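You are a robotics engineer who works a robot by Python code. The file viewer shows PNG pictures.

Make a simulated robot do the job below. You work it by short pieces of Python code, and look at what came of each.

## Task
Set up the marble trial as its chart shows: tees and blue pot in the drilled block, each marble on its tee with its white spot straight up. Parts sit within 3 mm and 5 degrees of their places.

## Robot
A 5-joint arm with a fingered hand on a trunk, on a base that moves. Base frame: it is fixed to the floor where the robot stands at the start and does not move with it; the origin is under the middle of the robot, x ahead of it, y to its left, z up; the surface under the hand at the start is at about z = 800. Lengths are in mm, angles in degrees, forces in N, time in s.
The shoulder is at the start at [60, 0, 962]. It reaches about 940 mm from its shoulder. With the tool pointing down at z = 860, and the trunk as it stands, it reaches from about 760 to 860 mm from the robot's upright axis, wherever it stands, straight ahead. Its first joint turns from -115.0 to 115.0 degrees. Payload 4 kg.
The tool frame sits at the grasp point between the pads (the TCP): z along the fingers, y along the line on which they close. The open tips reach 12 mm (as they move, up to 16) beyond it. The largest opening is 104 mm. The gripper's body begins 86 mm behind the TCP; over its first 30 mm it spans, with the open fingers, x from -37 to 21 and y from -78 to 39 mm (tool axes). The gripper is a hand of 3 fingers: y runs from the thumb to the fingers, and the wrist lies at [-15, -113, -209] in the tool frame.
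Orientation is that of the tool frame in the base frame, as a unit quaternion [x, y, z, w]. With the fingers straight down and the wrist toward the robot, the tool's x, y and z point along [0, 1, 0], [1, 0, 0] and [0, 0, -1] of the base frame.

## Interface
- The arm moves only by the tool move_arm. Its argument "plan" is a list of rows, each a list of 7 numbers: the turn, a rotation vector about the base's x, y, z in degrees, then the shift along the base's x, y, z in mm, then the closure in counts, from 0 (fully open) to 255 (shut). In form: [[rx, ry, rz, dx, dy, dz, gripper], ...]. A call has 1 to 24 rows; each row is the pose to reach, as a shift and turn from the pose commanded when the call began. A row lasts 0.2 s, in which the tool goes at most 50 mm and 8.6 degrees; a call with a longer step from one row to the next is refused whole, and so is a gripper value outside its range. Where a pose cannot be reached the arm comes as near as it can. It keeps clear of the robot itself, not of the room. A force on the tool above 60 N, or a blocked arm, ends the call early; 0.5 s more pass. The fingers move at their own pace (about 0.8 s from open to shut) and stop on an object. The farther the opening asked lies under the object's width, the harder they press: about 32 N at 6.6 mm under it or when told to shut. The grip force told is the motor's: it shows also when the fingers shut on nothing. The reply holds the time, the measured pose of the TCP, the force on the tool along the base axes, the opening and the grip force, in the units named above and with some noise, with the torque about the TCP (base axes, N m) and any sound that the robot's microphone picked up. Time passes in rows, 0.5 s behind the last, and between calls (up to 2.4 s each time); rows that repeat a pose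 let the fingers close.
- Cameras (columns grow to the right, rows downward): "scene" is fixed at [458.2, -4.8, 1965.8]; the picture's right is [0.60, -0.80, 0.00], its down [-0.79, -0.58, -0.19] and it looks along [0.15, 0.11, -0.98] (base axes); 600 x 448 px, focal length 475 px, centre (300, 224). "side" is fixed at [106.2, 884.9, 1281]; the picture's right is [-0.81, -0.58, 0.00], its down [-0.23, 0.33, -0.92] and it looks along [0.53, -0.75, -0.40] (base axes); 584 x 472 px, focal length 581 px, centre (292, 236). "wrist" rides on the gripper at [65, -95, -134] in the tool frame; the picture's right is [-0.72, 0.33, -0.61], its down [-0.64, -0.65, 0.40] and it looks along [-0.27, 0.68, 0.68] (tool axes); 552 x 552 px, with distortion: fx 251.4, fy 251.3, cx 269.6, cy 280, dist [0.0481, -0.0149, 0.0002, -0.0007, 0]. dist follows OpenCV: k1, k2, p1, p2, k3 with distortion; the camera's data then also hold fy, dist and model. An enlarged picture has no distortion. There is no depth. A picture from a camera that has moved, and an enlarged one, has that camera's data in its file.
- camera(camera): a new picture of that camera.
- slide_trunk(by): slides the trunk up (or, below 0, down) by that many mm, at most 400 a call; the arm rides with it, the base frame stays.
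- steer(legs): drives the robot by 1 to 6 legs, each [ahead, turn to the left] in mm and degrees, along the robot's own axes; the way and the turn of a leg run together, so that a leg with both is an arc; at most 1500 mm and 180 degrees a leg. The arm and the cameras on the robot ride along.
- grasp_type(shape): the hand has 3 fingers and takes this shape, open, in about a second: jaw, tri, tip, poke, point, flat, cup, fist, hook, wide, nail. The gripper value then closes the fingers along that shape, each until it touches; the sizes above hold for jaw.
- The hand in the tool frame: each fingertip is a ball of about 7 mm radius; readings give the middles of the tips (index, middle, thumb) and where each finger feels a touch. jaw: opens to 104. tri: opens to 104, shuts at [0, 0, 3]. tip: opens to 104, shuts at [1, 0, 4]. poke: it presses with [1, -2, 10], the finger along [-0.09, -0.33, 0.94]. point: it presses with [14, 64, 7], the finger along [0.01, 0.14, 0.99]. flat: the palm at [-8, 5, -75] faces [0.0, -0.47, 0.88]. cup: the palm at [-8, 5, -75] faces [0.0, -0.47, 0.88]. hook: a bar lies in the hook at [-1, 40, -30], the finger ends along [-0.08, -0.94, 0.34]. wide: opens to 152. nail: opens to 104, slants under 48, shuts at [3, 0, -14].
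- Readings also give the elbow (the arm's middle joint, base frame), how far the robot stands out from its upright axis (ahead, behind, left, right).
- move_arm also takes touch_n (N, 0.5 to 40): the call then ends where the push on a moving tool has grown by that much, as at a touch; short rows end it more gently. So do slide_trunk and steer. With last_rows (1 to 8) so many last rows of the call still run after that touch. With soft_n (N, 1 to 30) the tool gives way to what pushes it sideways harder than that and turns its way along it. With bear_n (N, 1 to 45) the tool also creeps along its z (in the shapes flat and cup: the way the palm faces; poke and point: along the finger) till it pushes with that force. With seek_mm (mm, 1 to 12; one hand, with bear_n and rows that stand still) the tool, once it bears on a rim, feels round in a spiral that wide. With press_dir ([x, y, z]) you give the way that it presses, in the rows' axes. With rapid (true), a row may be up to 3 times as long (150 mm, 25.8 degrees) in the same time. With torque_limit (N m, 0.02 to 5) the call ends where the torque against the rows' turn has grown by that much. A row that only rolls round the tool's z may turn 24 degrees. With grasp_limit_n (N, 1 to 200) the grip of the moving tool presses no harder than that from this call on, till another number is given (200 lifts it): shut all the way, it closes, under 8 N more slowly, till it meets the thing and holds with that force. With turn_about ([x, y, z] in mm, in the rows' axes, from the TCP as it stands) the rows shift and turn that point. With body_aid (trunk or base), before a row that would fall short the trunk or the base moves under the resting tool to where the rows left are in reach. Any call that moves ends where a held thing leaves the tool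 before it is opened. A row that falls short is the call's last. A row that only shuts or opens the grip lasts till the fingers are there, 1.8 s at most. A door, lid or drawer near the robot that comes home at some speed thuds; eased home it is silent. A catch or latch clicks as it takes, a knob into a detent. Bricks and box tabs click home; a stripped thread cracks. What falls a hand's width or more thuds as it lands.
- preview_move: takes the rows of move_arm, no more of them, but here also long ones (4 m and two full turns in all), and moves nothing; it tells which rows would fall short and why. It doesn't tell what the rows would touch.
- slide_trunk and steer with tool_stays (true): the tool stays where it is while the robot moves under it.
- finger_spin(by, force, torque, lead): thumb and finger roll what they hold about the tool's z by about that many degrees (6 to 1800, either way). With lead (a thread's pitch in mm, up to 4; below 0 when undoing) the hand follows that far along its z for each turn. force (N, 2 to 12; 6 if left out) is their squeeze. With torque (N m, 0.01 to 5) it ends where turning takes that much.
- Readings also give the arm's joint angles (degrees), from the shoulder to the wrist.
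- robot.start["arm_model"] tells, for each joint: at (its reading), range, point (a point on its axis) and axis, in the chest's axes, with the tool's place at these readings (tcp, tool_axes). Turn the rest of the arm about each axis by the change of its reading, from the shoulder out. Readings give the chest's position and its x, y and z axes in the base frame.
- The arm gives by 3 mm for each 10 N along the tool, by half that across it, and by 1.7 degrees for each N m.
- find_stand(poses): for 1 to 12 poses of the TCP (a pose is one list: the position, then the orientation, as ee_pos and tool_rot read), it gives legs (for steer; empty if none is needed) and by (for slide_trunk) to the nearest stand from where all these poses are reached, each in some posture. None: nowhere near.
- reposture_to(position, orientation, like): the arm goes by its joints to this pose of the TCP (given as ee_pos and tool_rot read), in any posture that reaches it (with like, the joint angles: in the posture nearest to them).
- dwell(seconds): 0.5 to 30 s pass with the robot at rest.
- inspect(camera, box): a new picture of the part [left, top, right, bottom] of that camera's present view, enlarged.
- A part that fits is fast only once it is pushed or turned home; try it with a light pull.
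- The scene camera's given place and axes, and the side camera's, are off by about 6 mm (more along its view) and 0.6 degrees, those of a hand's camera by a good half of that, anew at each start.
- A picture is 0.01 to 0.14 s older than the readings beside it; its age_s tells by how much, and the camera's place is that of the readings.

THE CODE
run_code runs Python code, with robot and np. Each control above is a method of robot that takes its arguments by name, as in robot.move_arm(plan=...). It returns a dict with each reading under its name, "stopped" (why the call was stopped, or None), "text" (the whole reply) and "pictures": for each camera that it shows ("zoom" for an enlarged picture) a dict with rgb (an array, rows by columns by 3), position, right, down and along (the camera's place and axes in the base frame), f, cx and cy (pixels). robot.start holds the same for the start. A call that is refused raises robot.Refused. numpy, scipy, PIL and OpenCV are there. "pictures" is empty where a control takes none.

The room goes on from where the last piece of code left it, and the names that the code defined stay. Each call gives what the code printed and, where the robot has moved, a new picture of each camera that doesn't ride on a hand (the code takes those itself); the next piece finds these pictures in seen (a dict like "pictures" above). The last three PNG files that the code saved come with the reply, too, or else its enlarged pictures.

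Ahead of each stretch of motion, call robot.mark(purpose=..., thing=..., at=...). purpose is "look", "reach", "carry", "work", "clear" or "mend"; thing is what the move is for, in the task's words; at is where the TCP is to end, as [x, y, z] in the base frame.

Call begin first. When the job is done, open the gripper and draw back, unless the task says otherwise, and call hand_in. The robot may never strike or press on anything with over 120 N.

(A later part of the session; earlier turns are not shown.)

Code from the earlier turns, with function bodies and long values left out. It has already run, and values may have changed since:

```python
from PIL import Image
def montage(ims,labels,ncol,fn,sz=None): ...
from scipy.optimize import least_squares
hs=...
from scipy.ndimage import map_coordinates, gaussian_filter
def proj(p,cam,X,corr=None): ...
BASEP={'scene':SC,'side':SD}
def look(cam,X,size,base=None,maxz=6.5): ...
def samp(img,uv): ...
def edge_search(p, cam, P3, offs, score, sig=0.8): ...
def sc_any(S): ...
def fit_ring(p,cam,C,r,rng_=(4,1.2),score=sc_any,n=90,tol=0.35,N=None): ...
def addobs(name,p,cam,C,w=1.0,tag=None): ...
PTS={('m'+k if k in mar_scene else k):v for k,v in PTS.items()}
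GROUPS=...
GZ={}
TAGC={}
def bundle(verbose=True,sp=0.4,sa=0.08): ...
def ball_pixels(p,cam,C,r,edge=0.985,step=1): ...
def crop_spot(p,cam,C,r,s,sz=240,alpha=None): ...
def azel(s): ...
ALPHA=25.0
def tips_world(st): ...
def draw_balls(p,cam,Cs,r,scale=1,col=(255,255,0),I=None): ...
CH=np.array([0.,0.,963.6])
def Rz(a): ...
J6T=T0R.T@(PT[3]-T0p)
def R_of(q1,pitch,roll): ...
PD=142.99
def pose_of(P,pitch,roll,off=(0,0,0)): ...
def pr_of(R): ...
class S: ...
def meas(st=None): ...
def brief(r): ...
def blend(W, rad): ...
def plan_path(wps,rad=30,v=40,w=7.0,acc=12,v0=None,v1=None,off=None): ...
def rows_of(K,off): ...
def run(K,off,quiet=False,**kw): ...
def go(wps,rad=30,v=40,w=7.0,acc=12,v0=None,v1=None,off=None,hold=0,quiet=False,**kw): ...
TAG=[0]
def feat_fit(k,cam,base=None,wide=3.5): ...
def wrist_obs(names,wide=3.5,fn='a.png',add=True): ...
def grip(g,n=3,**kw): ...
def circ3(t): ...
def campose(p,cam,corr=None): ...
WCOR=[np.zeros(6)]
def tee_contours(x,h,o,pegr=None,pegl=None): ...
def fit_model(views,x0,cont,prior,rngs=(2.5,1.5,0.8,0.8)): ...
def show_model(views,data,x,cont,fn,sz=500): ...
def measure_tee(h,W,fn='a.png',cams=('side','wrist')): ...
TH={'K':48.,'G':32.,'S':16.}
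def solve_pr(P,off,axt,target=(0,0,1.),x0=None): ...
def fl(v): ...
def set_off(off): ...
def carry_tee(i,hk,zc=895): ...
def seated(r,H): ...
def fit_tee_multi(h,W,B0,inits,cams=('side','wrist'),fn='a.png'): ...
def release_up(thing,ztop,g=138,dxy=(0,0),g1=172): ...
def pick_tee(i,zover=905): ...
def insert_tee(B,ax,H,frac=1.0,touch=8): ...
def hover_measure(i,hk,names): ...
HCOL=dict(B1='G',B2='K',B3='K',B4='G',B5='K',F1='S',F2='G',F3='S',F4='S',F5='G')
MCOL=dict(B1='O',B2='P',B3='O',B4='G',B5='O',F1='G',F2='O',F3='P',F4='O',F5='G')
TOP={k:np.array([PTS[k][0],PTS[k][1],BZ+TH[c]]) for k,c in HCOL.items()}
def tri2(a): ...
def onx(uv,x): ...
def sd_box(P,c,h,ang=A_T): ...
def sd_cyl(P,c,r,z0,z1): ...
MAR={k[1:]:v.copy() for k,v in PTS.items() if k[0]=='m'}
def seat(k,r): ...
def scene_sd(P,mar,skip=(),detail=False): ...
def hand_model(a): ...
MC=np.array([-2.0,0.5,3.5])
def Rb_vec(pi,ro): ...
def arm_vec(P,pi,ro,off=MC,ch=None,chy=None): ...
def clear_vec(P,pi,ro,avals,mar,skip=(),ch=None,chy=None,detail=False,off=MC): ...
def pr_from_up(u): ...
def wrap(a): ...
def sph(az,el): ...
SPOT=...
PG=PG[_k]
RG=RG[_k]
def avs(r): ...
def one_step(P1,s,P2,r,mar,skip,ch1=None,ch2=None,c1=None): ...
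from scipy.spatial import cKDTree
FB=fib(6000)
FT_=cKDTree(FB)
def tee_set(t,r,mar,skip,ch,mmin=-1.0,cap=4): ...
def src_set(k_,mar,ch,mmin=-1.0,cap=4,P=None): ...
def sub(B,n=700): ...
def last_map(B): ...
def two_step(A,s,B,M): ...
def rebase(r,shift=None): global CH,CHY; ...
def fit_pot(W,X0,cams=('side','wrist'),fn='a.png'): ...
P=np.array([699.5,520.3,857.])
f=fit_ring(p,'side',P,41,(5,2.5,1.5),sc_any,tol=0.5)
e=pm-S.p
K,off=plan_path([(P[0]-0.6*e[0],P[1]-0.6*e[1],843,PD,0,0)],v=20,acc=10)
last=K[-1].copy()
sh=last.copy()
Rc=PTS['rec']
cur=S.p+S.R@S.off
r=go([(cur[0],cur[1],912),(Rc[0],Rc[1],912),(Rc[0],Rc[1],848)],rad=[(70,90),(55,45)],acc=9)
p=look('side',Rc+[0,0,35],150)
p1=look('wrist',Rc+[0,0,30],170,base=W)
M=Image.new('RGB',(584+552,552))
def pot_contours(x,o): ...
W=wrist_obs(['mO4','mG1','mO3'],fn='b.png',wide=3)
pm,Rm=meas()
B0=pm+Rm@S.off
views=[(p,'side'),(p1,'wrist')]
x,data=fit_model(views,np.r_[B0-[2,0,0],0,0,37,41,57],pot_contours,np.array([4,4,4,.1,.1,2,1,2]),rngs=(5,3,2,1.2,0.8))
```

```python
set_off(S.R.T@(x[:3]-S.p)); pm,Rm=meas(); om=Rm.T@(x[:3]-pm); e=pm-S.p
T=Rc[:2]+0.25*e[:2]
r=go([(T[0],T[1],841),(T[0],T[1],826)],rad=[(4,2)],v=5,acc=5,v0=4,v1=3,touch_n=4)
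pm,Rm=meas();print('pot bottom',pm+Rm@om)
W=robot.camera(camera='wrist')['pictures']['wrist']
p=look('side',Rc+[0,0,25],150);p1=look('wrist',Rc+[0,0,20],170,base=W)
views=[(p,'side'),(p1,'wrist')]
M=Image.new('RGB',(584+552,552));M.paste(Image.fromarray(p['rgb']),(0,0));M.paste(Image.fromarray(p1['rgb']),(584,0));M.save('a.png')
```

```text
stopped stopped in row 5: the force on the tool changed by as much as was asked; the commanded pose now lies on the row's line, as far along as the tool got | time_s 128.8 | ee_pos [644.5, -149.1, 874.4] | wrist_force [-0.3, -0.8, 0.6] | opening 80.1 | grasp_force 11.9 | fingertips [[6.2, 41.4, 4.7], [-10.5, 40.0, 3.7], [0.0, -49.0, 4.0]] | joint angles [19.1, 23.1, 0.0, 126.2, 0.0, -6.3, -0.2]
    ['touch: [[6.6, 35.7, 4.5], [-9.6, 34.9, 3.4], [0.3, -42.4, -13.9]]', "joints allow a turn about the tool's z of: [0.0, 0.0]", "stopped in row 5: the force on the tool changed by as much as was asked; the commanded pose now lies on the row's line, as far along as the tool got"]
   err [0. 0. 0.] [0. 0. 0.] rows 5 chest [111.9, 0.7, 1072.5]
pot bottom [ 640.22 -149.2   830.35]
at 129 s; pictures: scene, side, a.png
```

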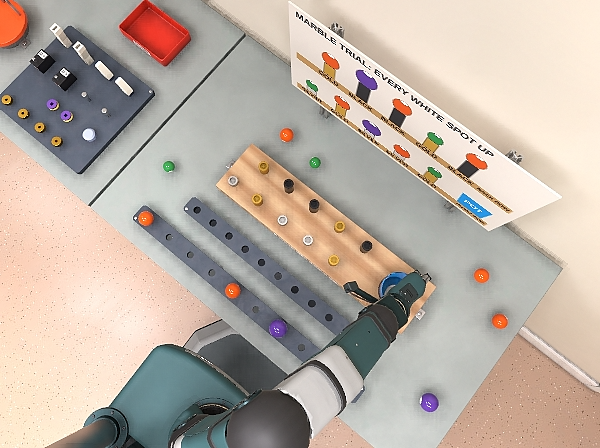

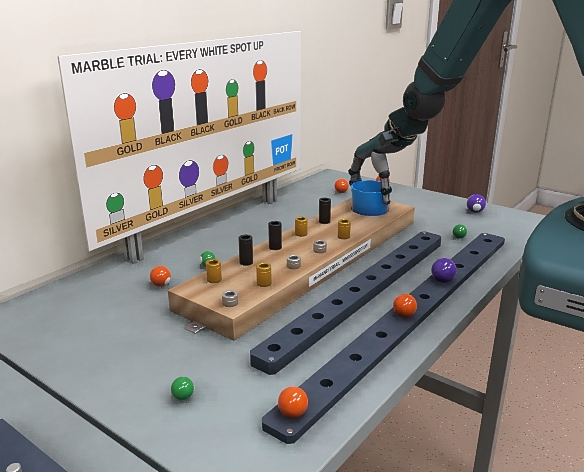

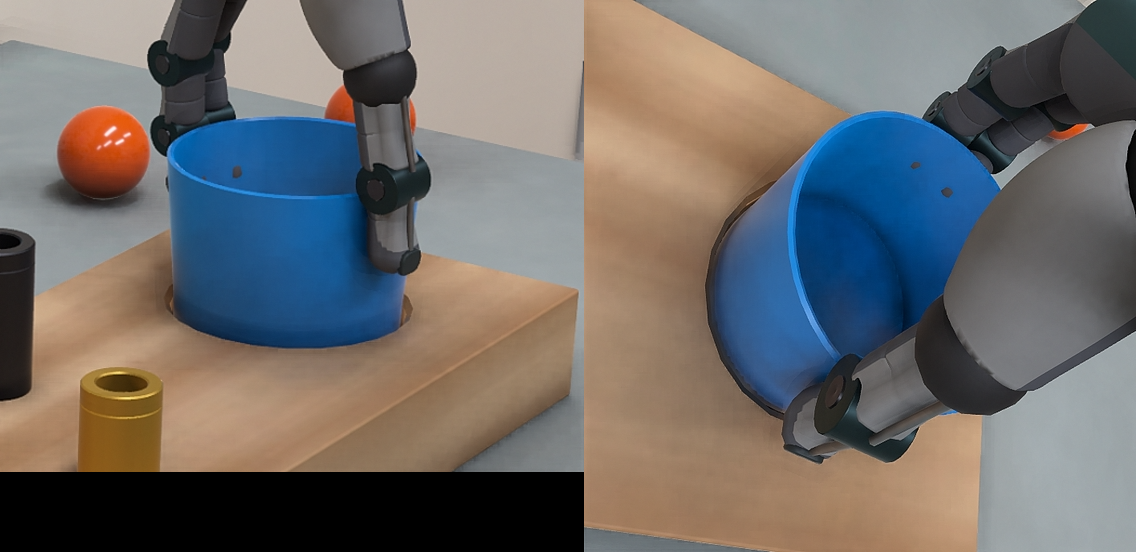

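```python
release_up('blue pot',925,g=0,g1=0); brief(S.st)
POT=[PTS['rec'][:2].copy(),829.5,888.]
RAD={'O':17.5,'G':14.29,'P':20.64}
W=robot.camera(camera='wrist')['pictures']['wrist'];WCOR[0]=np.zeros(6)
p=look('side',Rc+[0,0,25],150);p1=look('wrist',Rc+[0,0,20],170,base=W)
rs=[]
for pp,cam in((p,'side'),(p1,'wrist')):
    f=fit_ring(pp,cam,np.r_[Rc[:2],887.5],40.6,(3,1.5),sc_any,tol=0.5);print(cam,f['C'],f['r'],f['n'])
# per-tee clearance tables
def tee_tables(t,ch=None):
    r=RAD[MCOL[t]]; P=seat(t,r); m0,R,q=clear_vec(P,PG,RG,avs(r),{},(),ch); k=np.where(m0>-1)[0]
    p,R,q,jm,E=arm_vec(P,PG[k],RG[k],MC,ch); C,rr,req=hand_model(avs(r)[0]); X=p[:,None,:]+np.einsum('nij,kj->nki',R,C)
    o={u:(np.linalg.norm(X-seat(u,RAD[MCOL[u]]),axis=-1)-RAD[MCOL[u]]-3-rr-req).min(1) for u in MCOL if u!=t}
    return dict(m=m0[k],R=R,pi=PG[k],ro=RG[k],o=o)
TT={t:tee_tables(t) for t in MCOL}
def tee_sub(t,placed,n=500,cap=4,mmin=-1):
    T=TT[t];m=np.min([T['m']]+[T['o'][u] for u in placed if u!=t],axis=0);k=m>mmin
    return sub(dict(m=np.minimum(m[k],cap),R=T['R'][k],pi=T['pi'][k],ro=T['ro'][k]),n)
AS={k:sub(src_set(k,MAR,None),400) for k in MAR}
print({k:(len(a['m']),round(a['m'].max(),1)) for k,a in AS.items()})
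for t in MCOL:
    out=[]
    for lab,pl in(('none',[]),('all',list(MCOL)),('back',[u for u in MCOL if u[0]=='B']),('front',[u for u in MCOL if u[0]=='F'])):
        B=tee_sub(t,pl);M=last_map(B)
        out.append(lab+': '+' '.join('%s %.1f'%(k,two_step(AS[k],SPOT[k],B,M)[0]) for k in MAR if k[0]==MCOL[t]))
    print(t,' | '.join(out))
```

```text
stopped None | time_s 130.3 | ee_pos [644.6, -146.6, 926.0] | wrist_force [-0.3, -0.3, -0.7] | opening 103.3 | grasp_force 0.1 | fingertips [[6.2, 57.7, 2.1], [-11.3, 60.2, 3.8], [-0.3, -60.6, 1.6]] | joint angles [19.1, 16.0, 0.0, 125.4, 0.0, 1.3, 0.3]
    ["joints allow a turn about the tool's z of: [0.0, 0.0]"]
side [ 639.67 -149.6   887.5 ] 41.1199404405051 66
wrist [ 639.83 -146.6   887.5 ] 39.95893304642239 48
{'O1': (400, np.float64(4.0)), 'O2': (247, np.float64(4.0)), 'P1': (400, np.float64(4.0)), 'G1': (105, np.float64(2.6)), 'P2': (400, np.float64(4.0)), 'O3': (400, np.float64(4.0)), 'O4': (358, np.float64(4.0)), 'G2': (159, np.float64(3.8)), 'O5': (305, np.float64(4.0)), 'G3': (217, np.float64(3.7))}
B1 none: O1 2.2 O2 2.4 O3 4.0 O4 3.6 O5 4.0 | all: O1 -0.1 O2 -9.0 O3 1.6 O4 -9.0 O5 4.0 | back: O1 2.1 O2 2.2 O3 3.6 O4 0.9 O5 4.0 | front: O1 1.6 O2 1.2 O3 3.7 O4 0.8 O5 4.0
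B2 none: P1 4.0 P2 4.0 | all: P1 4.0 P2 4.0 | back: P1 4.0 P2 4.0 | front: P1 4.0 P2 4.0
B3 none: O1 3.6 O2 3.7 O3 4.0 O4 4.0 O5 4.0 | all: O1 2.1 O2 2.3 O3 4.0 O4 2.3 O5 4.0 | back: O1 2.2 O2 2.3 O3 4.0 O4 2.3 O5 4.0 | front: O1 3.1 O2 3.4 O3 4.0 O4 3.9 O5 4.0
B4 none: G1 1.5 G2 2.1 G3 2.0 | all: G1 -0.5 G2 -0.1 G3 1.2 | back: G1 -0.5 G2 -0.1 G3 1.2 | front: G1 1.2 G2 2.2 G3 2.1
B5 none: O1 4.0 O2 4.0 O3 4.0 O4 3.9 O5 4.0 | all: O1 2.9 O2 3.1 O3 4.0 O4 4.0 O5 4.0 | back: O1 3.1 O2 3.1 O3 4.0 O4 3.7 O5 4.0 | front: O1 3.5 O2 3.5 O3 4.0 O4 3.8 O5 4.0
F1 none: G1 1.8 G2 2.1 G3 2.1 | all: G1 0.5 G2 1.2 G3 1.8 | back: G1 1.8 G2 2.1 G3 2.1 | front: G1 0.5 G2 1.2 G3 1.8
F2 none: O1 4.0 O2 4.0 O3 4.0 O4 4.0 O5 4.0 | all: O1 3.4 O2 3.7 O3 4.0 O4 3.9 O5 4.0 | back: O1 4.0 O2 4.0 O3 4.0 O4 4.0 O5 4.0 | front: O1 3.4 O2 3.6 O3 4.0 O4 4.0 O5 4.0
F3 none: P1 4.0 P2 4.0 | all: P1 1.0 P2 4.0 | back: P1 4.0 P2 4.0 | front: P1 0.8 P2 4.0
F4 none: O1 1.7 O2 1.8 O3 3.7 O4 0.7 O5 3.8 | all: O1 -0.7 O2 -9.0 O3 0.2 O4 -0.7 O5 2.1 | back: O1 1.1 O2 1.1 O3 2.5 O4 1.1 O5 2.9 | front: O1 -0.7 O2 -0.9 O3 1.3 O4 -0.7 O5 3.5
F5 none: G1 -0.5 G2 1.2 G3 1.6 | all: G1 -0.5 G2 0.9 G3 1.5 | back: G1 -0.5 G2 0.9 G3 1.5 | front: G1 -0.5 G2 1.2 G3 1.6
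at 130 s; pictures: scene, side, 374_zoom.png, 375_zoom.png
```

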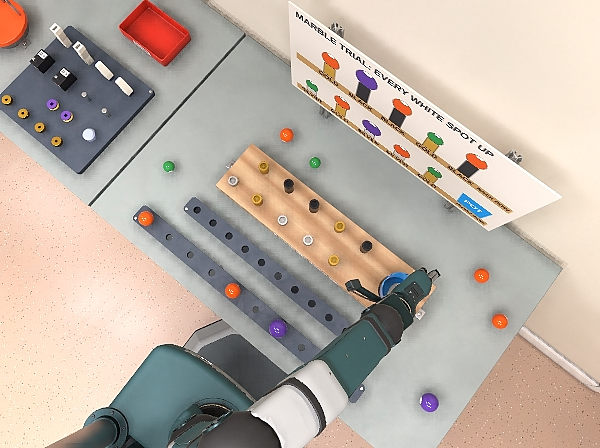

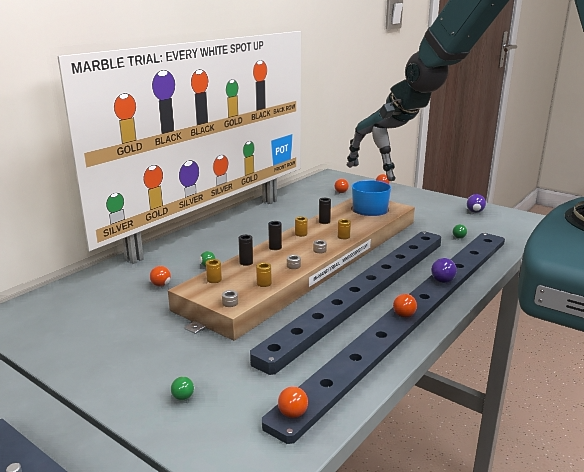

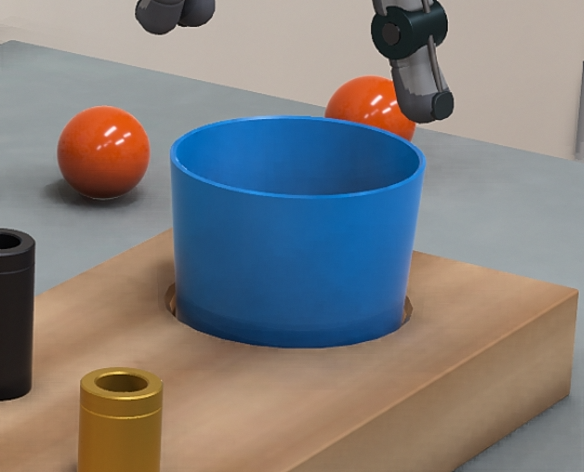

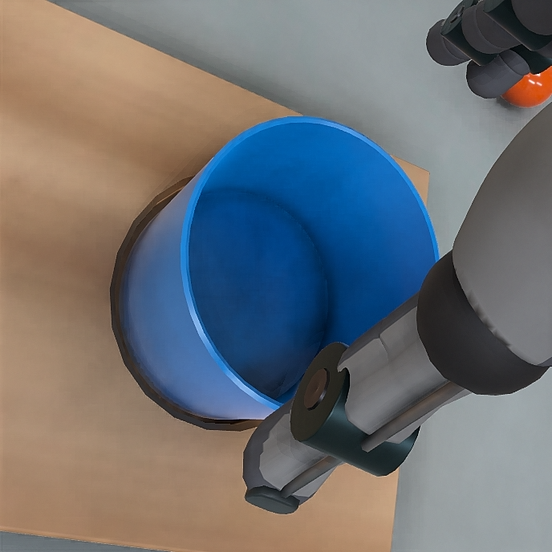

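```python
PLACED=[]
def g_of(a): return float(np.clip((59-a)*255/52,0,255))
def a_of(g): return 59-52*g/255
def odist(p1,r1,p2,r2): return np.hypot(p1-p2,r1-r2)
NB5=FT_.query_ball_point(FB,np.radians(5.5)); NB2=FT_.query_ball_point(FB,np.radians(3))
def erode(M):
    M2=np.array([M[n].max() for n in NB2]); return np.array([M2[n].min() for n in NB5])
def app_dir(R):
    y=R[:,1];u=np.array([0,0,1.])-y*y[2];u/=np.linalg.norm(u);d=u-R[:,2];return d/np.linalg.norm(d)
def set_at(P,r,mar,skip,n=700,cap=4,mmin=-1):
    m,R,q=clear_vec(P,PG,RG,avs(r),mar,skip);k=np.where(m>mmin)[0]
    return sub(dict(m=np.minimum(m[k],cap),R=R[k],pi=PG[k],ro=RG[k]),n)
def plan2(k,t,A=None,s=None,lam=1/90.,top=5,cur=None,cap=3.2):
    r=RAD[k[0]]; s=SPOT[k] if s is None else s; cur=cur or (S.pitch,S.roll)
    if A is None: A=set_at(MAR[k],r,MAR,(k,),500,cap)
    B=set_at(seat(t,r),r,MAR,(k,),800,cap); nb=len(B['m'])
    s3=np.einsum('aij,bj->abi',B['R'],B['R'][:,2,:]).reshape(-1,3); m3=np.minimum(B['m'][:,None],B['m'][None,:]).ravel()
    e3=odist(B['pi'][:,None],B['ro'][:,None],B['pi'][None,:],B['ro'][None,:]).ravel(); i3=FT_.query(s3)[1]
    M=np.full(len(FB),-9.);np.maximum.at(M,i3,m3);Me=erode(M)
    st=np.einsum('nji,j->ni',A['R'],s); s2=np.einsum('bij,aj->abi',B['R'],st).reshape(-1,3); i2=FT_.query(s2)[1]
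    m2=np.minimum(np.minimum(A['m'][:,None],B['m'][None,:]).ravel(),Me[i2]+0.7)
    e2=(0.5*odist(cur[0],cur[1],A['pi'],A['ro'])[:,None]+0.7*odist(A['pi'][:,None],A['ro'][:,None],B['pi'][None,:],B['ro'][None,:])).ravel()
    best=np.minimum(m2,M[i2]).max(); c2=np.where(m2>best-1.6)[0]; c3=np.where(m3>best-1.6)[0]
    rng=np.random.default_rng(0)
    if len(c2)>30000: c2=rng.choice(c2,30000,replace=False)
    tr=cKDTree(s3[c3]); d,nn=tr.query(s2[c2],k=24,distance_upper_bound=np.radians(2.5)); ok=np.isfinite(d); nn=c3[np.where(ok,nn,0)]
    b2=(c2%nb)[:,None]; b3=nn//nb
    mm=np.minimum(m2[c2][:,None],m3[nn]); ee=e2[c2][:,None]+e3[nn]+odist(B['pi'][b2],B['ro'][b2],B['pi'][b3],B['ro'][b3])
    sc=np.where(ok,mm-lam*ee,-99); out=[]
    for f in np.argsort(-sc.ravel())[:top]:
        i,j=divmod(f,24); a,b=divmod(c2[i],nb); c,d_=divmod(nn[i,j],nb)
        o=[(float(A['pi'][a]),float(A['ro'][a])),(float(B['pi'][b]),float(B['ro'][b])),(float(B['pi'][c]),float(B['ro'][c])),(float(B['pi'][d_]),float(B['ro'][d_]))]
        print('  ',o,'m',np.round([A['m'][a],B['m'][b],B['m'][c],B['m'][d_]],1),'mid spot',azel(s2[c2[i]]),'effort',round(ee[i,j])); out.append(o)
    return out
def plan1(k,t,P1=None,s=None,lam=1/90.,cap=3.5,top=3,cur=None,verbose=True):
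    r=RAD[k[0]]; s=SPOT[k] if s is None else s; P1=MAR[k] if P1 is None else P1; cur=cur or (S.pitch,S.roll)
    m1,R1,q1=clear_vec(P1,PG,RG,avs(r),MAR,(k,)); ok=np.where(m1>-2)[0]
    st=np.einsum('nji,j->ni',R1[ok],s); pi,ro=pr_from_up(st); res=[]
    for a,b in((pi,ro),(360-pi,wrap(ro+180))):
        m2=clear_vec(seat(t,r),a,b,avs(r),MAR,(k,))[0]; m=np.minimum(np.minimum(m1[ok],m2-0.5),cap)
        e=odist(cur[0],cur[1],PG[ok],RG[ok])+odist(PG[ok],RG[ok],a,b)
        res+=[(m[i]-lam*e[i],(float(PG[ok[i]]),float(RG[ok[i]])),(round(float(a[i]),1),round(float(b[i]),1)),round(float(m1[ok[i]]),1),round(float(m2[i]),1),round(e[i])) for i in range(len(ok))]
    res.sort(key=lambda x:-x[0])
    if verbose:
        for x in res[:top]: print('   one step',x[1:])
    return res[0]
def path_margin(K,off,skip=(),held=None,mar=None):
    mar=MAR if mar is None else mar
    K=np.r_[[np.r_[S.p+S.R@off,S.pitch,S.roll,S.g]],K]; t=np.linspace(0,len(K)-1,4*len(K)); D=np.array([np.interp(t,np.arange(len(K)),K[:,j]) for j in range(6)]).T
    p,R,q,jm,E=arm_vec(D[:,:3],D[:,3],D[:,4],off); out=[]
    HM=[hand_model(a_of(g) if held is None else held+5.5) for g in D[:,5]]; C=np.array([h[0] for h in HM]); r,req=HM[0][1:]
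    X=p[:,None,:]+np.einsum('nij,nkj->nki',R,C); Wp=p+R@J6T
    X=np.concatenate([X]+[(Wp+(E-Wp)*t)[:,None,:] for t in(.2,.4,.6,.8,1)],1); r=np.r_[r,[48]*4,58];req=np.r_[req,[10]*5]
    m=(scene_sd(X,mar,skip)-r-req).min(1)
    if held is None:
        for k in skip:   # the marble being approached or left
            m=np.minimum(m,(np.linalg.norm(X-mar[k],axis=-1)-RAD[k[0]]-r-0.5).min(1))
    else:
        mh=scene_sd(D[:,:3],mar,skip)-held; near=np.minimum(np.linalg.norm(D[:,:2]-D[0,:2],axis=1),np.linalg.norm(D[:,:2]-D[-1,:2],axis=1))<1.5
        m=np.minimum(m,np.where(near,9,mh-4))
    far=np.minimum(np.linalg.norm(D[:,:3]-D[0,:3],axis=1),np.linalg.norm(D[:,:3]-D[-1,:3],axis=1))
    m=m-np.clip((far-15)/6,0,8)     # more room wanted away from the ends
    return np.minimum(m,jm+1),D
def auto_path(Pend,ori,g,d0,d1,skip=(),held=None,off=MC,want=1.0,v=40,verbose=True,l0s=(22,),l1s=(22,),mids=(None,),hs=(0,30,50,70,90,120,150),v0=None):
    P0=S.p+S.R@off; Pend=np.array(Pend,float); best=None; long_=np.linalg.norm((Pend-P0)[:2])>60
    for h in hs:
      for l0 in l0s:
       for l1 in l1s:
        for mid in mids:
            a=P0+d0*l0;b=Pend+d1*l1; o0=(S.pitch,S.roll); wp=[(*a,*o0,g)]; rad=[(l0*0.5,40)]
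            if h>0:
                zt=max(a[2],b[2])+h*0.6 if not long_ else max(a[2],b[2],870)+h-30
                if long_:
                    for f in (0.12,0.88):
                        X=a+(b-a)*f;X[2]=zt; fo=(0.1,0.9)[f>.5]; wp.append((*X,o0[0]+(ori[0]-o0[0])*fo,o0[1]+(ori[1]-o0[1])*fo,g));rad.append(90)
                else:
                    X=(a+b)/2;X[2]=zt; wp.append((*X,(o0[0]+ori[0])/2+(mid or 0),(o0[1]+ori[1])/2,g));rad.append(150)
            elif mid:
                wp.append((*((a+b)/2),(o0[0]+ori[0])/2+mid,(o0[1]+ori[1])/2,g));rad.append(150)
            wp+=[(*b,*ori,g),(*Pend,*ori,g)];rad.append((40,l1*0.6))
            K,_=plan_path(wp,rad,v=v,w=7.5,acc=10,off=off,v0=v0)
            m,D=path_margin(K,off,skip,held); lim=min(want,m[0]-0.3,m[-1]-0.3); sc=m.min()-lim
            if best is None or sc>best[0]: best=(sc,K,(h,l0,l1,mid),m,D)
            if sc>=0: break
        if best[0]>=0: break
       if best[0]>=0: break
      if best[0]>=0: break
    sc,K,par,m,D=best
    if verbose: print('   path',par,'rows',len(K),'min margin',m.min().round(1),'at',D[m.argmin()].round(0),'ends',m[0].round(1),m[-1].round(1))
    return K,m.min()
r1=plan1('O3','F4')
pl=plan2('O3','F4')
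```

```text
one step ((161.0, 0.0), (80.4, 11.9), -2.0, -33.7, 99)
   one step ((158.0, -18.0), (77.4, -7.0), -1.9, -36.6, 105)
   one step ((158.0, -15.0), (77.4, -3.8), -1.6, -37.4, 103)
   [(149.0, -6.0), (131.0, -42.0), (230.0, -123.0), (134.0, -54.0)] m [3.2 3.2 3.2 3.2] mid spot [58.8 13.2] effort 279
   [(149.0, -9.0), (134.0, -45.0), (233.0, -123.0), (134.0, -54.0)] m [3.2 3.2 3.2 3.2] mid spot [58.5 11.2] effort 279
   [(149.0, -6.0), (134.0, -42.0), (233.0, -123.0), (134.0, -54.0)] m [3.2 3.2 3.2 3.2] mid spot [58.4 11.1] effort 280
   [(149.0, -9.0), (131.0, -42.0), (233.0, -123.0), (137.0, -54.0)] m [3.2 3.2 3.2 3.2] mid spot [56.3 14.9] effort 280
   [(149.0, -3.0), (134.0, -39.0), (233.0, -123.0), (134.0, -54.0)] m [3.2 3.2 3.2 3.2] mid spot [58.3 11. ] effort 281
at 130 s; pictures: none, as the robot has not moved
```

```python
MN={'O':'orange marble','G':'green marble','P':'purple marble'}
def hand_mask(p,cam,X,grow=2.0):
    # True where the line from the camera to the point X passes through the hand
    pm,Rm=meas(); ft=np.array(S.st['fingertips']); a=(ft[:2,1].mean()-ft[2,1])/2
    C,r,_=hand_model(a); C=C.copy(); sh=(ft[:2,1].mean()+ft[2,1])/2; C[:7,1]+=sh; C[:3]=ft
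    ex=[((C[i]+C[j])/2,(r[i]+r[j])/2) for i,j in((0,3),(1,4),(3,9),(4,10),(9,7),(10,8),(7,11),(8,12),(11,13),(12,14),(5,15),(15,16),(16,17))]
    C=np.r_[C,[e[0] for e in ex]];r=np.r_[r,[e[1] for e in ex]]
    if cam=='wrist': k=np.linalg.norm(C-[65,-95,-134],axis=1)>75; C=C[k];r=r[k]
    Cw=pm+C@Rm.T
    if cam!='wrist':
        E=np.array(S.st['elbow']);Wp=pm+Rm@J6T; sh_=CH+[60,0,0]
        Cw=np.r_[Cw,[Wp+(E-Wp)*t for t in np.linspace(.1,1,12)],[E+(sh_-E)*t for t in np.linspace(.1,1,10)]];r=np.r_[r,[45]*12,[52]*10]
    o,_=campose(p,cam); d=X-o; L=np.linalg.norm(d,axis=1); d=d/L[:,None]
    b=d@(Cw-o).T; dd=((Cw-o)**2).sum(1)-b*b; rr=(r+grow)**2
    return ((dd<rr)&(b-np.sqrt(np.maximum(rr-dd,0))<L[:,None])).any(1)
HUE={'O':np.array([1,.33,.05]),'G':np.array([.2,1,.35]),'P':np.array([.55,.28,1])}
def colourness(rgb,c):
    h=HUE[c]-HUE[c].mean();h/=np.linalg.norm(h); x=rgb-rgb.mean(-1,keepdims=True); a=x@h; b=np.linalg.norm(x-a[...,None]*h,axis=-1)
    return np.clip((a-0.8*b)/(rgb.max(-1)+15),-0.2,1)
def fit_marble(p,cam,C,c,wide=5):
    r=RAD[c]; o,_=campose(p,cam); C=np.array(C,float); D=np.linalg.norm(C-o); rr=r/np.sqrt(1-(r/D)**2)+0.08
    img=gaussian_filter(p['rgb'].astype(float),(.8,.8,0)); th=np.arange(120)*np.pi/60; E2=np.c_[np.cos(th),np.sin(th)]
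    for d in (wide,1.5,0.8):
        N=(C-o)/np.linalg.norm(C-o);C=o+N*D;e1=np.cross(N,[.3,.5,.81]);e1/=np.linalg.norm(e1);e2=np.cross(N,e1);E=E2[:,:1]*e1+E2[:,1:]*e2
        offs=np.linspace(-d,d,int(d*12)+9); P3=C+E[:,None,:]*(rr+offs)[None,:,None]
        of,st=edge_search(p,cam,P3,offs,(lambda S_:-np.gradient(colourness(S_,c),axis=1)) if d>2 else sc_any)
        pts=C+E*(rr+of)[:,None]; cin=colourness(samp(img,proj(p,cam,C+E*(rr+of-1.0)[:,None])),c); cout=colourness(samp(img,proj(p,cam,C+E*(rr+of+1.0)[:,None])),c)
        good=(st>0)&(cin>0.2)&(cin-cout>0.1)&~hand_mask(p,cam,pts,0.5)&(np.abs(of)<.9*d)
        xy=E2*(rr+of)[:,None]
        if good.sum()<10: return dict(C=C,n=0,pts=pts,inl=good,r=r,cover=0)
        idx=np.where(good)[0]; rng=np.random.default_rng(0); best=(0,None)
        for it in range(120):
            i,j=rng.choice(idx,2,replace=False); A_=E2[[i,j]]
            if abs(np.linalg.det(A_))<0.4: continue
            cc=np.linalg.solve(A_,of[[i,j]]); cc=cc-np.linalg.solve(A_,rr-np.linalg.norm(xy[[i,j]]-cc,axis=1))
            n=(good&(np.abs(np.linalg.norm(xy-cc,axis=1)-rr)<(0.5 if d>2 else .25))).sum()
            if n>best[0]: best=(n,cc)
        if best[1] is None: return dict(C=C,n=0,pts=pts,inl=good,r=r,cover=0)
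        x=np.r_[best[1],rr]
        for it in range(2):
            inl=good&(np.abs(np.linalg.norm(xy-x[:2],axis=1)-x[2])<(0.5 if d>2 else .25))
            x=least_squares(lambda x:np.r_[(np.linalg.norm(xy[inl]-x[:2],axis=1)-x[2])/0.1,(x[2]-rr)/0.04],x).x
        C=C+x[0]*e1+x[1]*e2
    cover=np.linalg.eigvalsh(E2[inl].T@E2[inl])[0]
    return dict(C=C,n=int(inl.sum()),pts=pts,inl=inl,r=x[2]/np.sqrt(1+(x[2]/D)**2),cover=cover)
def spot_in_views(views,c,s0=None,within=35):
    # views: (p,cam,C)
    r=RAD[c];a=np.radians(ALPHA);N=[];Wh=[];Wt=[]
    for p,cam,C in views:
        n,rgb,d,rp=ball_pixels(p,cam,C,r,edge=0.97); k=np.random.default_rng(0).choice(len(n),min(len(n),6000),replace=False); n=n[k];rgb=rgb[k];d=d[k]
        ok=~hand_mask(p,cam,C+r*n,1.5); col=colourness(rgb,c); w=np.where(col>0.2,-1.,np.where((col<0.09)&(rgb.max(1)>85),1.,0.))
        N.append(n[ok]);Wh.append(w[ok]/np.maximum(-(n[ok]*d[ok]).sum(1),.35))
    N=np.concatenate(N);Wh=np.concatenate(Wh)
    cand=FB if s0 is None else FB[FB@s0>np.cos(np.radians(within))]
    sc=((cand@N.T)>np.cos(a))@Wh; s=cand[sc.argmax()]
    if sc.max()<25: return None,0,sc.max(),[]
    imgs=[gaussian_filter(p['rgb'].astype(float),(.7,.7,0)) for p,_,_ in views]; th=np.arange(72)*np.pi/36
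    for d in (0.16,0.07,0.05):
        e1=np.cross(s,[.3,.5,.8]);e1/=np.linalg.norm(e1);e2=np.cross(s,e1);E=np.cos(th)[:,None]*e1+np.sin(th)[:,None]*e2; offs=np.linspace(-d,d,41); Q=[];W_=[];cnt=[]
        nn=lambda an:np.cos(an)[...,None]*s+np.sin(an)[...,None]*(E if an.ndim==1 else E[:,None,:])
        for (p,cam,C),img in zip(views,imgs):
            o,_=campose(p,cam); n3=nn(np.tile(a+offs,(72,1)))
            of,st=edge_search(p,cam,C+r*n3,offs,sc_any,sig=.7); n=nn(a+of); v=o-C-r*n;v/=np.linalg.norm(v,axis=1)[:,None]; face=(v*n).sum(1)
            ci=samp(img,proj(p,cam,C+r*nn(a+of-0.09)));co=samp(img,proj(p,cam,C+r*nn(a+of+0.09)))
            ok=(st>0)&(face>0.3)&(colourness(ci,c)<0.13)&(ci.max(1)>80)&(colourness(co,c)>0.2)&~hand_mask(p,cam,C+r*n,0.0)&(np.abs(of)<.9*d)
            Q.append(n[ok]);W_.append(face[ok]);cnt.append(int(ok.sum()))
        Q=np.concatenate(Q);W_=np.concatenate(W_)
        if len(Q)<6: return s,0,sc.max(),cnt
        def Sx(x): v=s+x[0]*e1+x[1]*e2;return v/np.linalg.norm(v)
        x=least_squares(lambda x:np.r_[(np.arccos(np.clip(Q@Sx(x),-1,1))-a-x[2])*W_/0.008,x[2]/0.004,x[:2]/0.3],np.zeros(3),loss='soft_l1').x; s=Sx(x)
    return s,len(Q),np.degrees(a+x[2]),cnt
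def observe(c,C0,cams=('scene','side','wrist'),s0=None,within=40,fn='a.png',wide=5,spot=True,fixed_first=True):
    r=RAD[c];views=[];F={}
    W=robot.camera(camera='wrist')['pictures']['wrist'] if 'wrist' in cams else None
    allv=[]
    for cam in cams:
        p=look(cam,C0,2*r+22,base=W if cam=='wrist' else None,maxz=9); f=fit_marble(p,cam,C0,c,wide); F[cam]=f; allv.append((p,cam,f))
        if f['n']>=22 and f['cover']>3.5: views.append((p,cam,f['C']))
    A_=np.eye(3)/3.0**2;b=A_@C0
    for p,cam,C in views:
        o,_=campose(p,cam);d=(C-o)/np.linalg.norm(C-o);M=(np.eye(3)-np.outer(d,d))/(0.7 if cam=='wrist' else 0.15)**2;A_=A_+M;b=b+M@o
    X=np.linalg.solve(A_,b); s=None;ns=0
    if spot and views: s,ns,al,cnt=spot_in_views(views,c,s0,within)
    print('   seen',{cam:(f['n'],round(float(f['cover']),1)) for cam,f in F.items()},'centre',X,'d',X-C0, *(('spot',azel(s),'n',cnt,'alpha',round(float(al),1)) if s is not None else ('no spot',)))
    if fn:
        ims=[]
        for p,cam,f in allv: ims.append(crop_spot(p,cam,f['C'],r,s,420))
        montage(ims,list(cams),len(ims),fn)
    return dict(X=X,s=s,ns=ns,F=F,views=views,W=W)
def Rof(P,ori): return pose_of(P,ori[0],ori[1],MC)[1]
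def reach_marble(k,ori,d0=None,short=14,purpose='reach',**kw):
    c=k[0];r=RAD[c];P=MAR[k];set_off(MC); R=Rof(P,ori); d1=app_dir(R); d0=np.array([0,0,1.]) if d0 is None else d0
    K,m=auto_path(P+d1*short,ori,g_of(r+13),d0,d1,skip=(k,),**kw)
    assert m>-1.5,'path too tight'
    robot.mark(purpose=purpose,thing=MN[c],at=fl(P-R@MC)); return run(K,MC)
WCOR[0]=np.zeros(6)
k='O3';plan=pl[0]
r=reach_marble(k,plan[0],l0s=(10,))
ob=observe('O',MAR[k],s0=SPOT[k]); print(ob['F']['wrist']['C']-MAR[k],ob['F']['wrist']['r'])
```

```text
path (0, 10, 22, None) rows 11 min margin 8.0 at [ 667. -209.  913.  144.   -1.  140.] ends 22.9 8.3
stopped None | time_s 132.9 | ee_pos [734.0, -385.4, 834.4] | wrist_force [0.2, -0.3, 0.5] | opening 46.7 | grasp_force 0.1 | fingertips [[5.1, 31.3, 3.7], [-11.8, 31.3, 4.0], [0.1, -30.9, 3.6]] | joint angles [35.5, 52.4, 0.0, 76.5, 0.0, 20.0, -5.7]
    ["joints allow a turn about the tool's z of: [0.0, 0.0]"]
   err [-0.51  1.79 -0.54] [ 0.13 -0.04 -0.27] rows 11 chest [111.9, 0.6, 1072.5]
   seen {'scene': (13, 0.5), 'side': (39, 10.3), 'wrist': (85, 33.8)} centre [ 731.9  -388.17  817.72] d [-0.13  0.53  0.11] no spot
[-0.1   0.34 -0.25] 17.753568403191217
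at 133 s; pictures: scene, side, a.png
```

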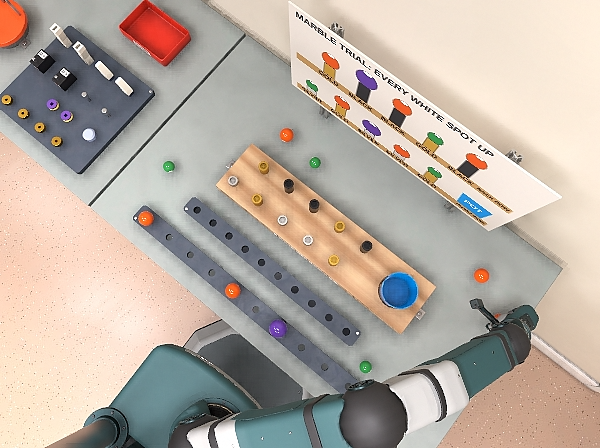

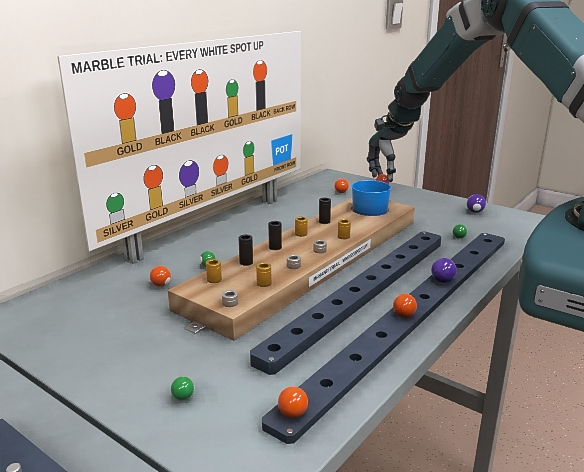

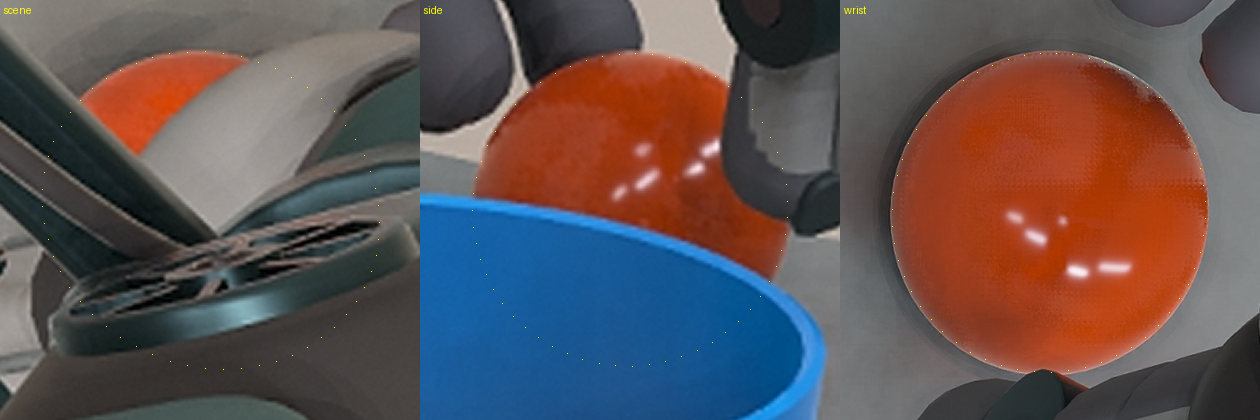

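```python
GF=7.0
def grasp_marble(k,ob=None,purpose=None):
    c=k[0];P=MAR[k].copy();set_off(MC)
    if ob is not None and ob['F']['wrist']['n']>25 and ob['F']['wrist']['cover']>4: P=ob['F']['wrist']['C'].copy()
    pm,Rm=meas(); e=pm+Rm@MC-(S.p+S.R@MC)
    go([tuple(P-0.6*e)],v=12,acc=8,quiet=True)
    pm,Rm=meas(); e=pm+Rm@MC-P; print('   residual',e,'in tool',Rm.T@e,'force',S.st['wrist_force'])
    if np.linalg.norm(e)>1.9:
        go([tuple(S.p+S.R@MC-0.8*e)],v=8,acc=8,quiet=True); pm,Rm=meas(); e=pm+Rm@MC-P; print('   residual',e)
    r=grip(255,1,grasp_limit_n=GF,quiet=True)
    for i in range(2):
        if r['grasp_force']<0.6*GF: r=grip(255,1,grasp_limit_n=GF,quiet=True)
    brief(r); S.Rpick=meas()[1]; return r
r=grasp_marble(k,ob)
ob=observe('O',MAR[k],s0=SPOT[k]); pm,Rm=meas(); print('in tool',Rm.T@(ob['X']-pm))
```

```text
residual [0.06 1.43 1.51] in tool [ 1.18 -0.84 -1.49] force [-0.7, -0.9, -0.3]
   residual [ 0.87 -0.68 -0.89]
stopped None | time_s 135.8 | ee_pos [733.7, -387.0, 819.9] | wrist_force [0.4, 0.5, 0.6] | opening 29.3 | grasp_force 7.0 | fingertips [[6.4, 22.6, 4.3], [-11.1, 22.3, 4.5], [0.0, -23.4, 2.5]] | joint angles [35.5, 54.0, 0.0, 76.3, 0.0, 18.7, -5.6]
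    ['mean force: [0.18, -0.15, -0.16]', 'touch: [[4.0, 17.5, 3.6], [-9.4, 17.1, 3.7], [0.2, -16.8, 2.3]]', "joints allow a turn about the tool's z of: [0.0, 0.0]"]
   seen {'scene': (19, 1.5), 'side': (32, 6.5), 'wrist': (68, 30.2)} centre [ 731.03 -387.74  817.85] d [-1.    0.95  0.25] no spot
in tool [-1.89 -1.68  2.33]
at 136 s; pictures: scene, side, a.png
```

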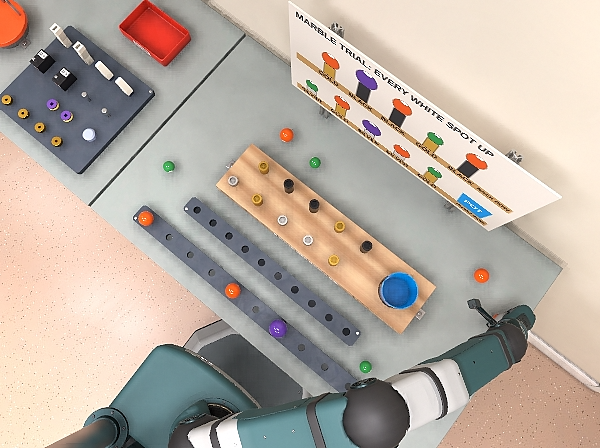

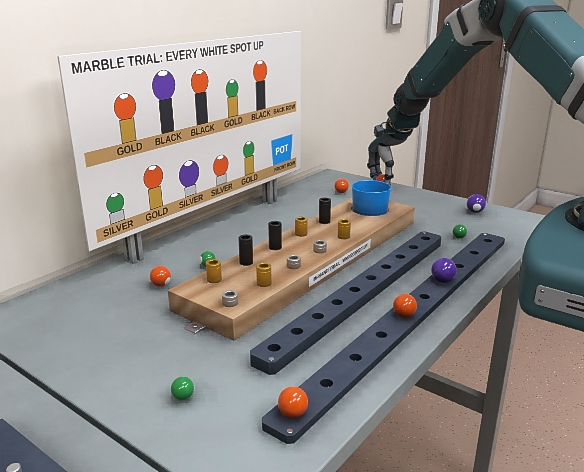

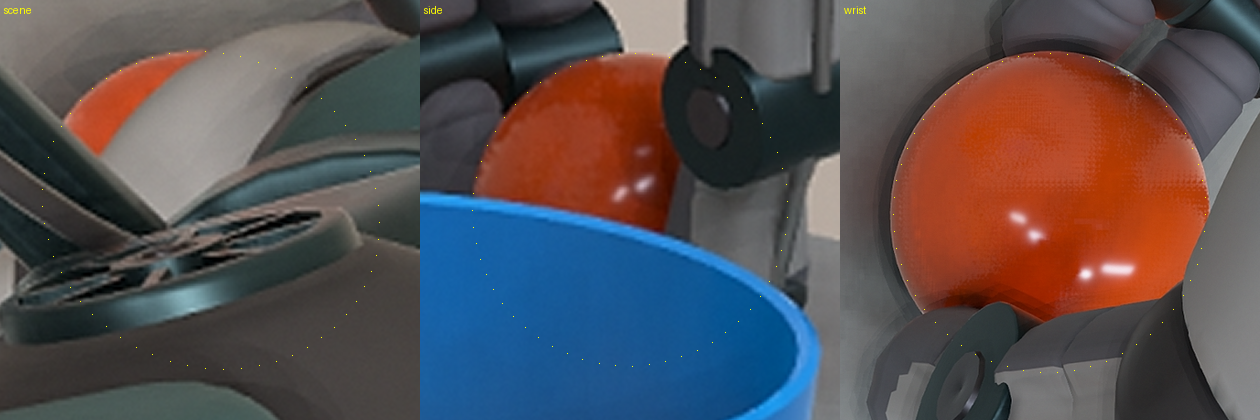

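```python
UP=np.array([0,0,1.])
def carry_marble(k,t,ori,above=9,off=None,purpose='carry',**kw):
    c=k[0];r=RAD[c];P=seat(t,r);set_off(MC if off is None else off)
    K,m=auto_path(P+UP*above,ori,255,UP,UP,skip=(k,),held=r,off=S.off,**kw)
    assert m>-1.5,'path too tight'
    R=Rof(P,ori);robot.mark(purpose=purpose,thing=MN[c],at=fl(P-R@S.off)); r_=run(K,S.off)
    pm,Rm=meas(); S.sexp=Rm@S.Rpick.T@SPOT[k]; S.Cexp=pm+Rm@S.off; print('   expected spot',azel(S.sexp)); return r_
r=carry_marble(k,'F4',plan[1],l0s=(35,),l1s=(25,))
ob=observe('O',S.Cexp,s0=S.sexp); pm,Rm=meas(); print('in tool',Rm.T@(ob['X']-pm),'seat',seat('F4',17.5))
```

```text
path (50, 35, 25, None) rows 18 min margin 3.2 at [ 732. -391.  816.  149.   -6.  255.] ends 3.2 5.2
stopped None | time_s 139.9 | ee_pos [609.2, 91.7, 879.4] | wrist_force [0.4, 0.2, -0.1] | opening 29.2 | grasp_force 7.7 | fingertips [[6.8, 21.8, 3.4], [-10.6, 21.1, 3.7], [0.0, -23.4, 2.5]] | joint angles [-13.5, 17.8, 0.0, 142.8, 0.0, -29.6, -41.9]
    ['touch: [[4.1, 17.3, 2.9], [-9.1, 16.2, 3.2], [-0.1, -18.5, 2.5]]', "joints allow a turn about the tool's z of: [0.0, 0.0]"]
   err [-0.47  0.97 -0.58] [ 0.04  0.02 -0.  ] rows 18 chest [111.8, 0.8, 1072.5]
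   expected spot [59. 13.]
   seen {'scene': (43, 12.6), 'side': (76, 22.8), 'wrist': (51, 23.5)} centre [609.13  90.42 878.89] d [-2.99  0.73  1.47] spot [63.3 21. ] n [29, 35, 0] alpha 24.4
in tool [-0.49 -0.99  0.82] seat [612.59  88.72 869.01]
at 140 s; pictures: scene, side, a.png
```

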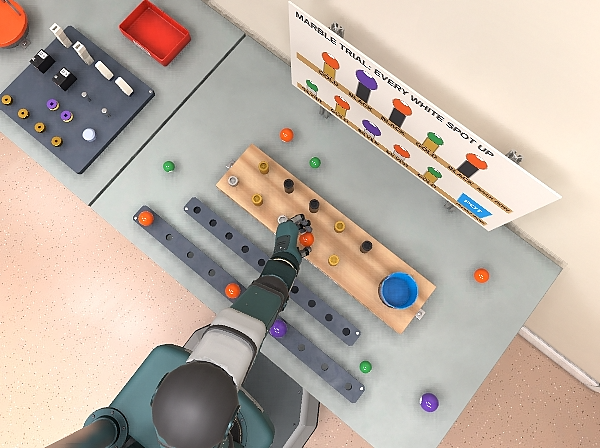

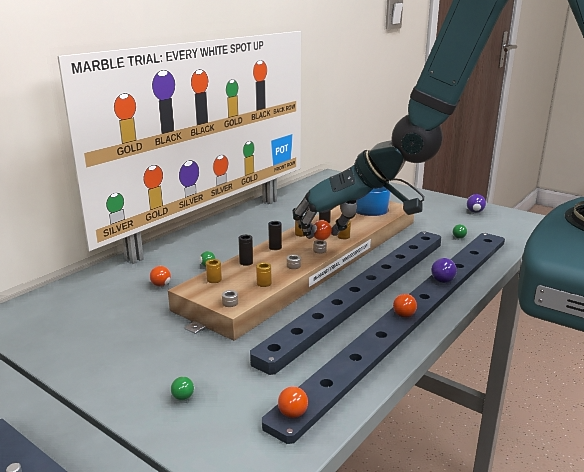

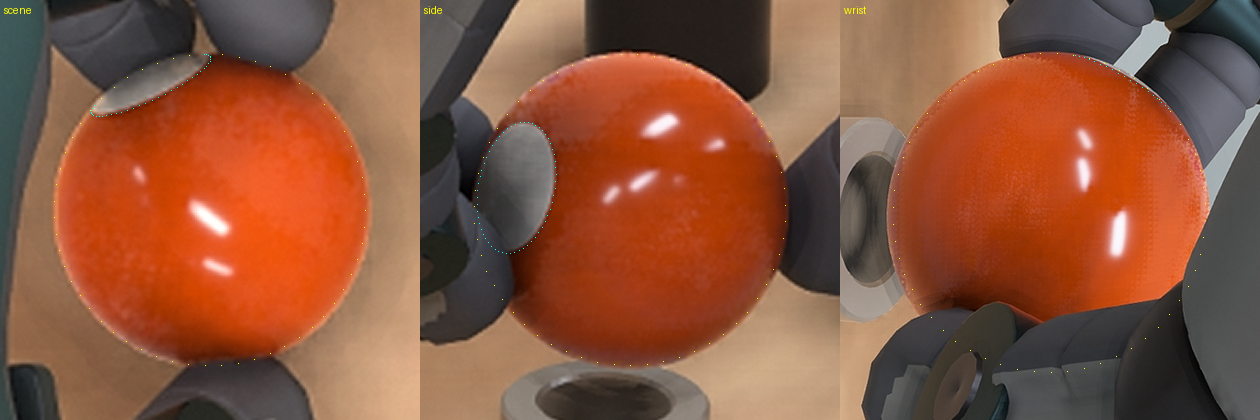

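```python
def free_view(p,cam,X,rad=9):
    th=np.arange(8)*np.pi/4; return not hand_mask(p,cam,X+rad*np.c_[np.cos(th),np.sin(th),0*th],1.0).any()
TDONE=set()
def map_tees():
    for t in TOP:
        n='T'+t; PTS.setdefault(n,TOP[t]-[0,0,0.3])
        if t in PLACED: continue
        for cam in('scene','side'):
            if (t,cam) in TDONE or not free_view(BASEP[cam],cam,TOP[t]) or (cam=='scene' and np.linalg.norm((S.p-TOP[t])[:2])<40): continue
            p=look(cam,PTS[n],45,maxz=9); f=fit_ring(p,cam,PTS[n],7.9 if cam=='scene' else 7.35,(1.5,0.9),sc_any,tol=0.3)
            if f['n']>=62 and np.linalg.norm(f['C']-PTS[n])<1.3: addobs(n,p,cam,f['C'],w=1 if cam=='scene' else .6);TDONE.add((t,cam))
    print(sorted(TDONE))
map_tees()
for c in 'KGS': GROUPS['b'+c]=[('T'+t,0) for t in TOP if HCOL[t]==c]
GROUPS['blk']=[(k_,0) for k_ in hs]+[('rec',-1.0)]+[('T'+t,TH[HCOL[t]]+0.35) for t in TOP]
for c in 'KGS': GROUPS.pop('b'+c)
def add_held(ob,names=()):
    WCOR[0]=np.zeros(6)
    if names: wrist_obs(names,fn=None,wide=3.5)
    else: TAG[0]+=1
    if len(ob['views'])==3:
        n='h%d'%TAG[0];PTS[n]=ob['X'].copy()
        for p,cam,C in ob['views']: addobs(n,p,cam,C,w=0.7,tag=TAG[0] if cam=='wrist' else None)
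add_held(ob,['TF5','TB4','TB3','TB5','TF3','mG2','mO5'])
old=PTS['F4'].copy(); bundle(sp=0.9,sa=0.15); print(PTS['F4']-old,TAGC[TAG[0]])
def sync():
    for t in TOP:
        n='T'+t; TOP[t]=np.r_[PTS[n][:2] if (t,'scene') in TDONE else PTS[t][:2],GZ['blk']+0.7+TH[HCOL[t]]]
    for k_ in MAR:
        if k_ not in MOVED: MAR[k_]=PTS['m'+k_].copy()
MOVED={'O3'};sync()
print({t:(TOP[t]-PTS[t]).round(1).tolist() for t in TOP})
ob=observe('O',S.Cexp,s0=S.sexp,fn=None)
def seat_marble(k,t,ob,ori=None,touch=2.5,over=3.0,persist=0.8):
    r=RAD[k[0]];P=seat(t,r);pm,Rm=meas(); e=pm-S.p; e[2]=0; P=P+(1-persist)*e
    set_off(S.R.T@(ob['X']-S.p)); S.om=Rm.T@(ob['X']-pm); ori=ori or (S.pitch,S.roll)
    K,off=plan_path([(*(P+UP*2.5),*ori),(*(P-UP*over),*ori)],rad=[(4,1.5)],v=3,w=3,acc=5,v0=3,v1=2)
    r_=run(K,off,touch_n=touch); pm,Rm=meas(); S.Cexp=pm+Rm@S.om; print('   centre by reading - seat',S.Cexp-seat(t,r)); return r_
r=seat_marble(k,'F4',ob)
ob2=observe('O',S.Cexp,s0=ob['s']); print(ob2['X']-seat('F4',17.5))
```

```text
[('B1', 'scene'), ('B1', 'side'), ('B2', 'scene'), ('B2', 'side'), ('B3', 'scene'), ('B3', 'side'), ('B4', 'scene'), ('B5', 'scene'), ('F1', 'scene'), ('F1', 'side'), ('F2', 'scene'), ('F2', 'side'), ('F3', 'side'), ('F4', 'side'), ('F5', 'scene')]
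TF5 [ 1.27 -0.61  0.  ] 7.4 90 True ; TB4 [-1.69  0.62  0.  ] 8.23 34 False ; TB3 [-2.89 -0.63  0.  ] 7.72 32 False ; TB5 [ 2.   -2.17  0.  ] 6.99 62 False ; TF3 [ 1.21 -0.27  0.  ] 7.43 85 True ; mG2 [ 0.4  -0.28  0.78] 14.32 58 True ; mO5 [ 0.41 -0.23  0.72] 17.6 70 True ; 
scene [-0.02  0.2   0.03  1.8  -2.88 -1.27] rms 0.05
side [-0.1  -0.02 -0.21 -0.69  2.75 -1.81] rms 0.06
wrist [ 0.11  0.08 -0.05  0.34 -0.46 -5.49] rms 0.06
{'blk': 837.0, 'tab': 800.1, 'tK': 867.2, 'tG': 851.2, 'tS': 835.2} sd F3 [1.19 1.13 0.2 ]
big []
[-0.04  0.36  0.01] [-0.03  0.04 -0.03 -0.23 -0.16  0.07]
{'B1': [-0.3, 0.5, 32.7], 'B2': [0.3, -0.1, 48.7], 'B3': [-0.0, -0.2, 48.7], 'B4': [-0.3, -0.1, 32.8], 'B5': [-0.7, -0.1, 48.7], 'F1': [-0.1, 0.4, 16.7], 'F2': [-0.5, -0.1, 32.7], 'F3': [0.0, 0.0, 16.7], 'F4': [0.0, 0.0, 16.8], 'F5': [-0.2, 0.3, 32.8]}
   seen {'scene': (44, 12.9), 'side': (78, 23.9), 'wrist': (51, 23.6)} centre [609.06  90.76 878.91] d [-3.06  1.07  1.49] spot [63.2 21.2] n [30, 36, 0] alpha 24.4
stopped stopped in row 5: the force on the tool changed by as much as was asked; the commanded pose now lies on the row's line, as far along as the tool got | time_s 141.5 | ee_pos [613.0, 90.0, 871.5] | wrist_force [0.8, -0.1, 1.4] | opening 29.1 | grasp_force 7.0 | fingertips [[6.8, 21.8, 3.4], [-12.0, 21.4, 3.6], [0.0, -23.4, 2.5]] | joint angles [-13.2, 19.9, 0.0, 142.2, 0.0, -31.1, -42.0]
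    ['touch: [[4.3, 16.6, 2.9], [-8.2, 16.4, 3.2], [-1.2, -17.8, 3.1]]', "joints allow a turn about the tool's z of: [0.0, 0.0]", "stopped in row 5: the force on the tool changed by as much as was asked; the commanded pose now lies on the row's line, as far along as the tool got"]
   err [0. 0. 0.] [0. 0. 0.] rows 5 chest [111.9, 0.8, 1072.5]
   centre by reading - seat [ 0.32 -0.01  1.99]
   seen {'scene': (42, 15.5), 'side': (60, 26.8), 'wrist': (61, 27.7)} centre [612.61  88.91 869.93] d [-0.26 -0.15 -1.08] spot [63.4 20.4] n [16, 36, 0] alpha 24.5
[ 0.06 -0.16  0.91]
at 142 s; pictures: scene, side, a.png
```

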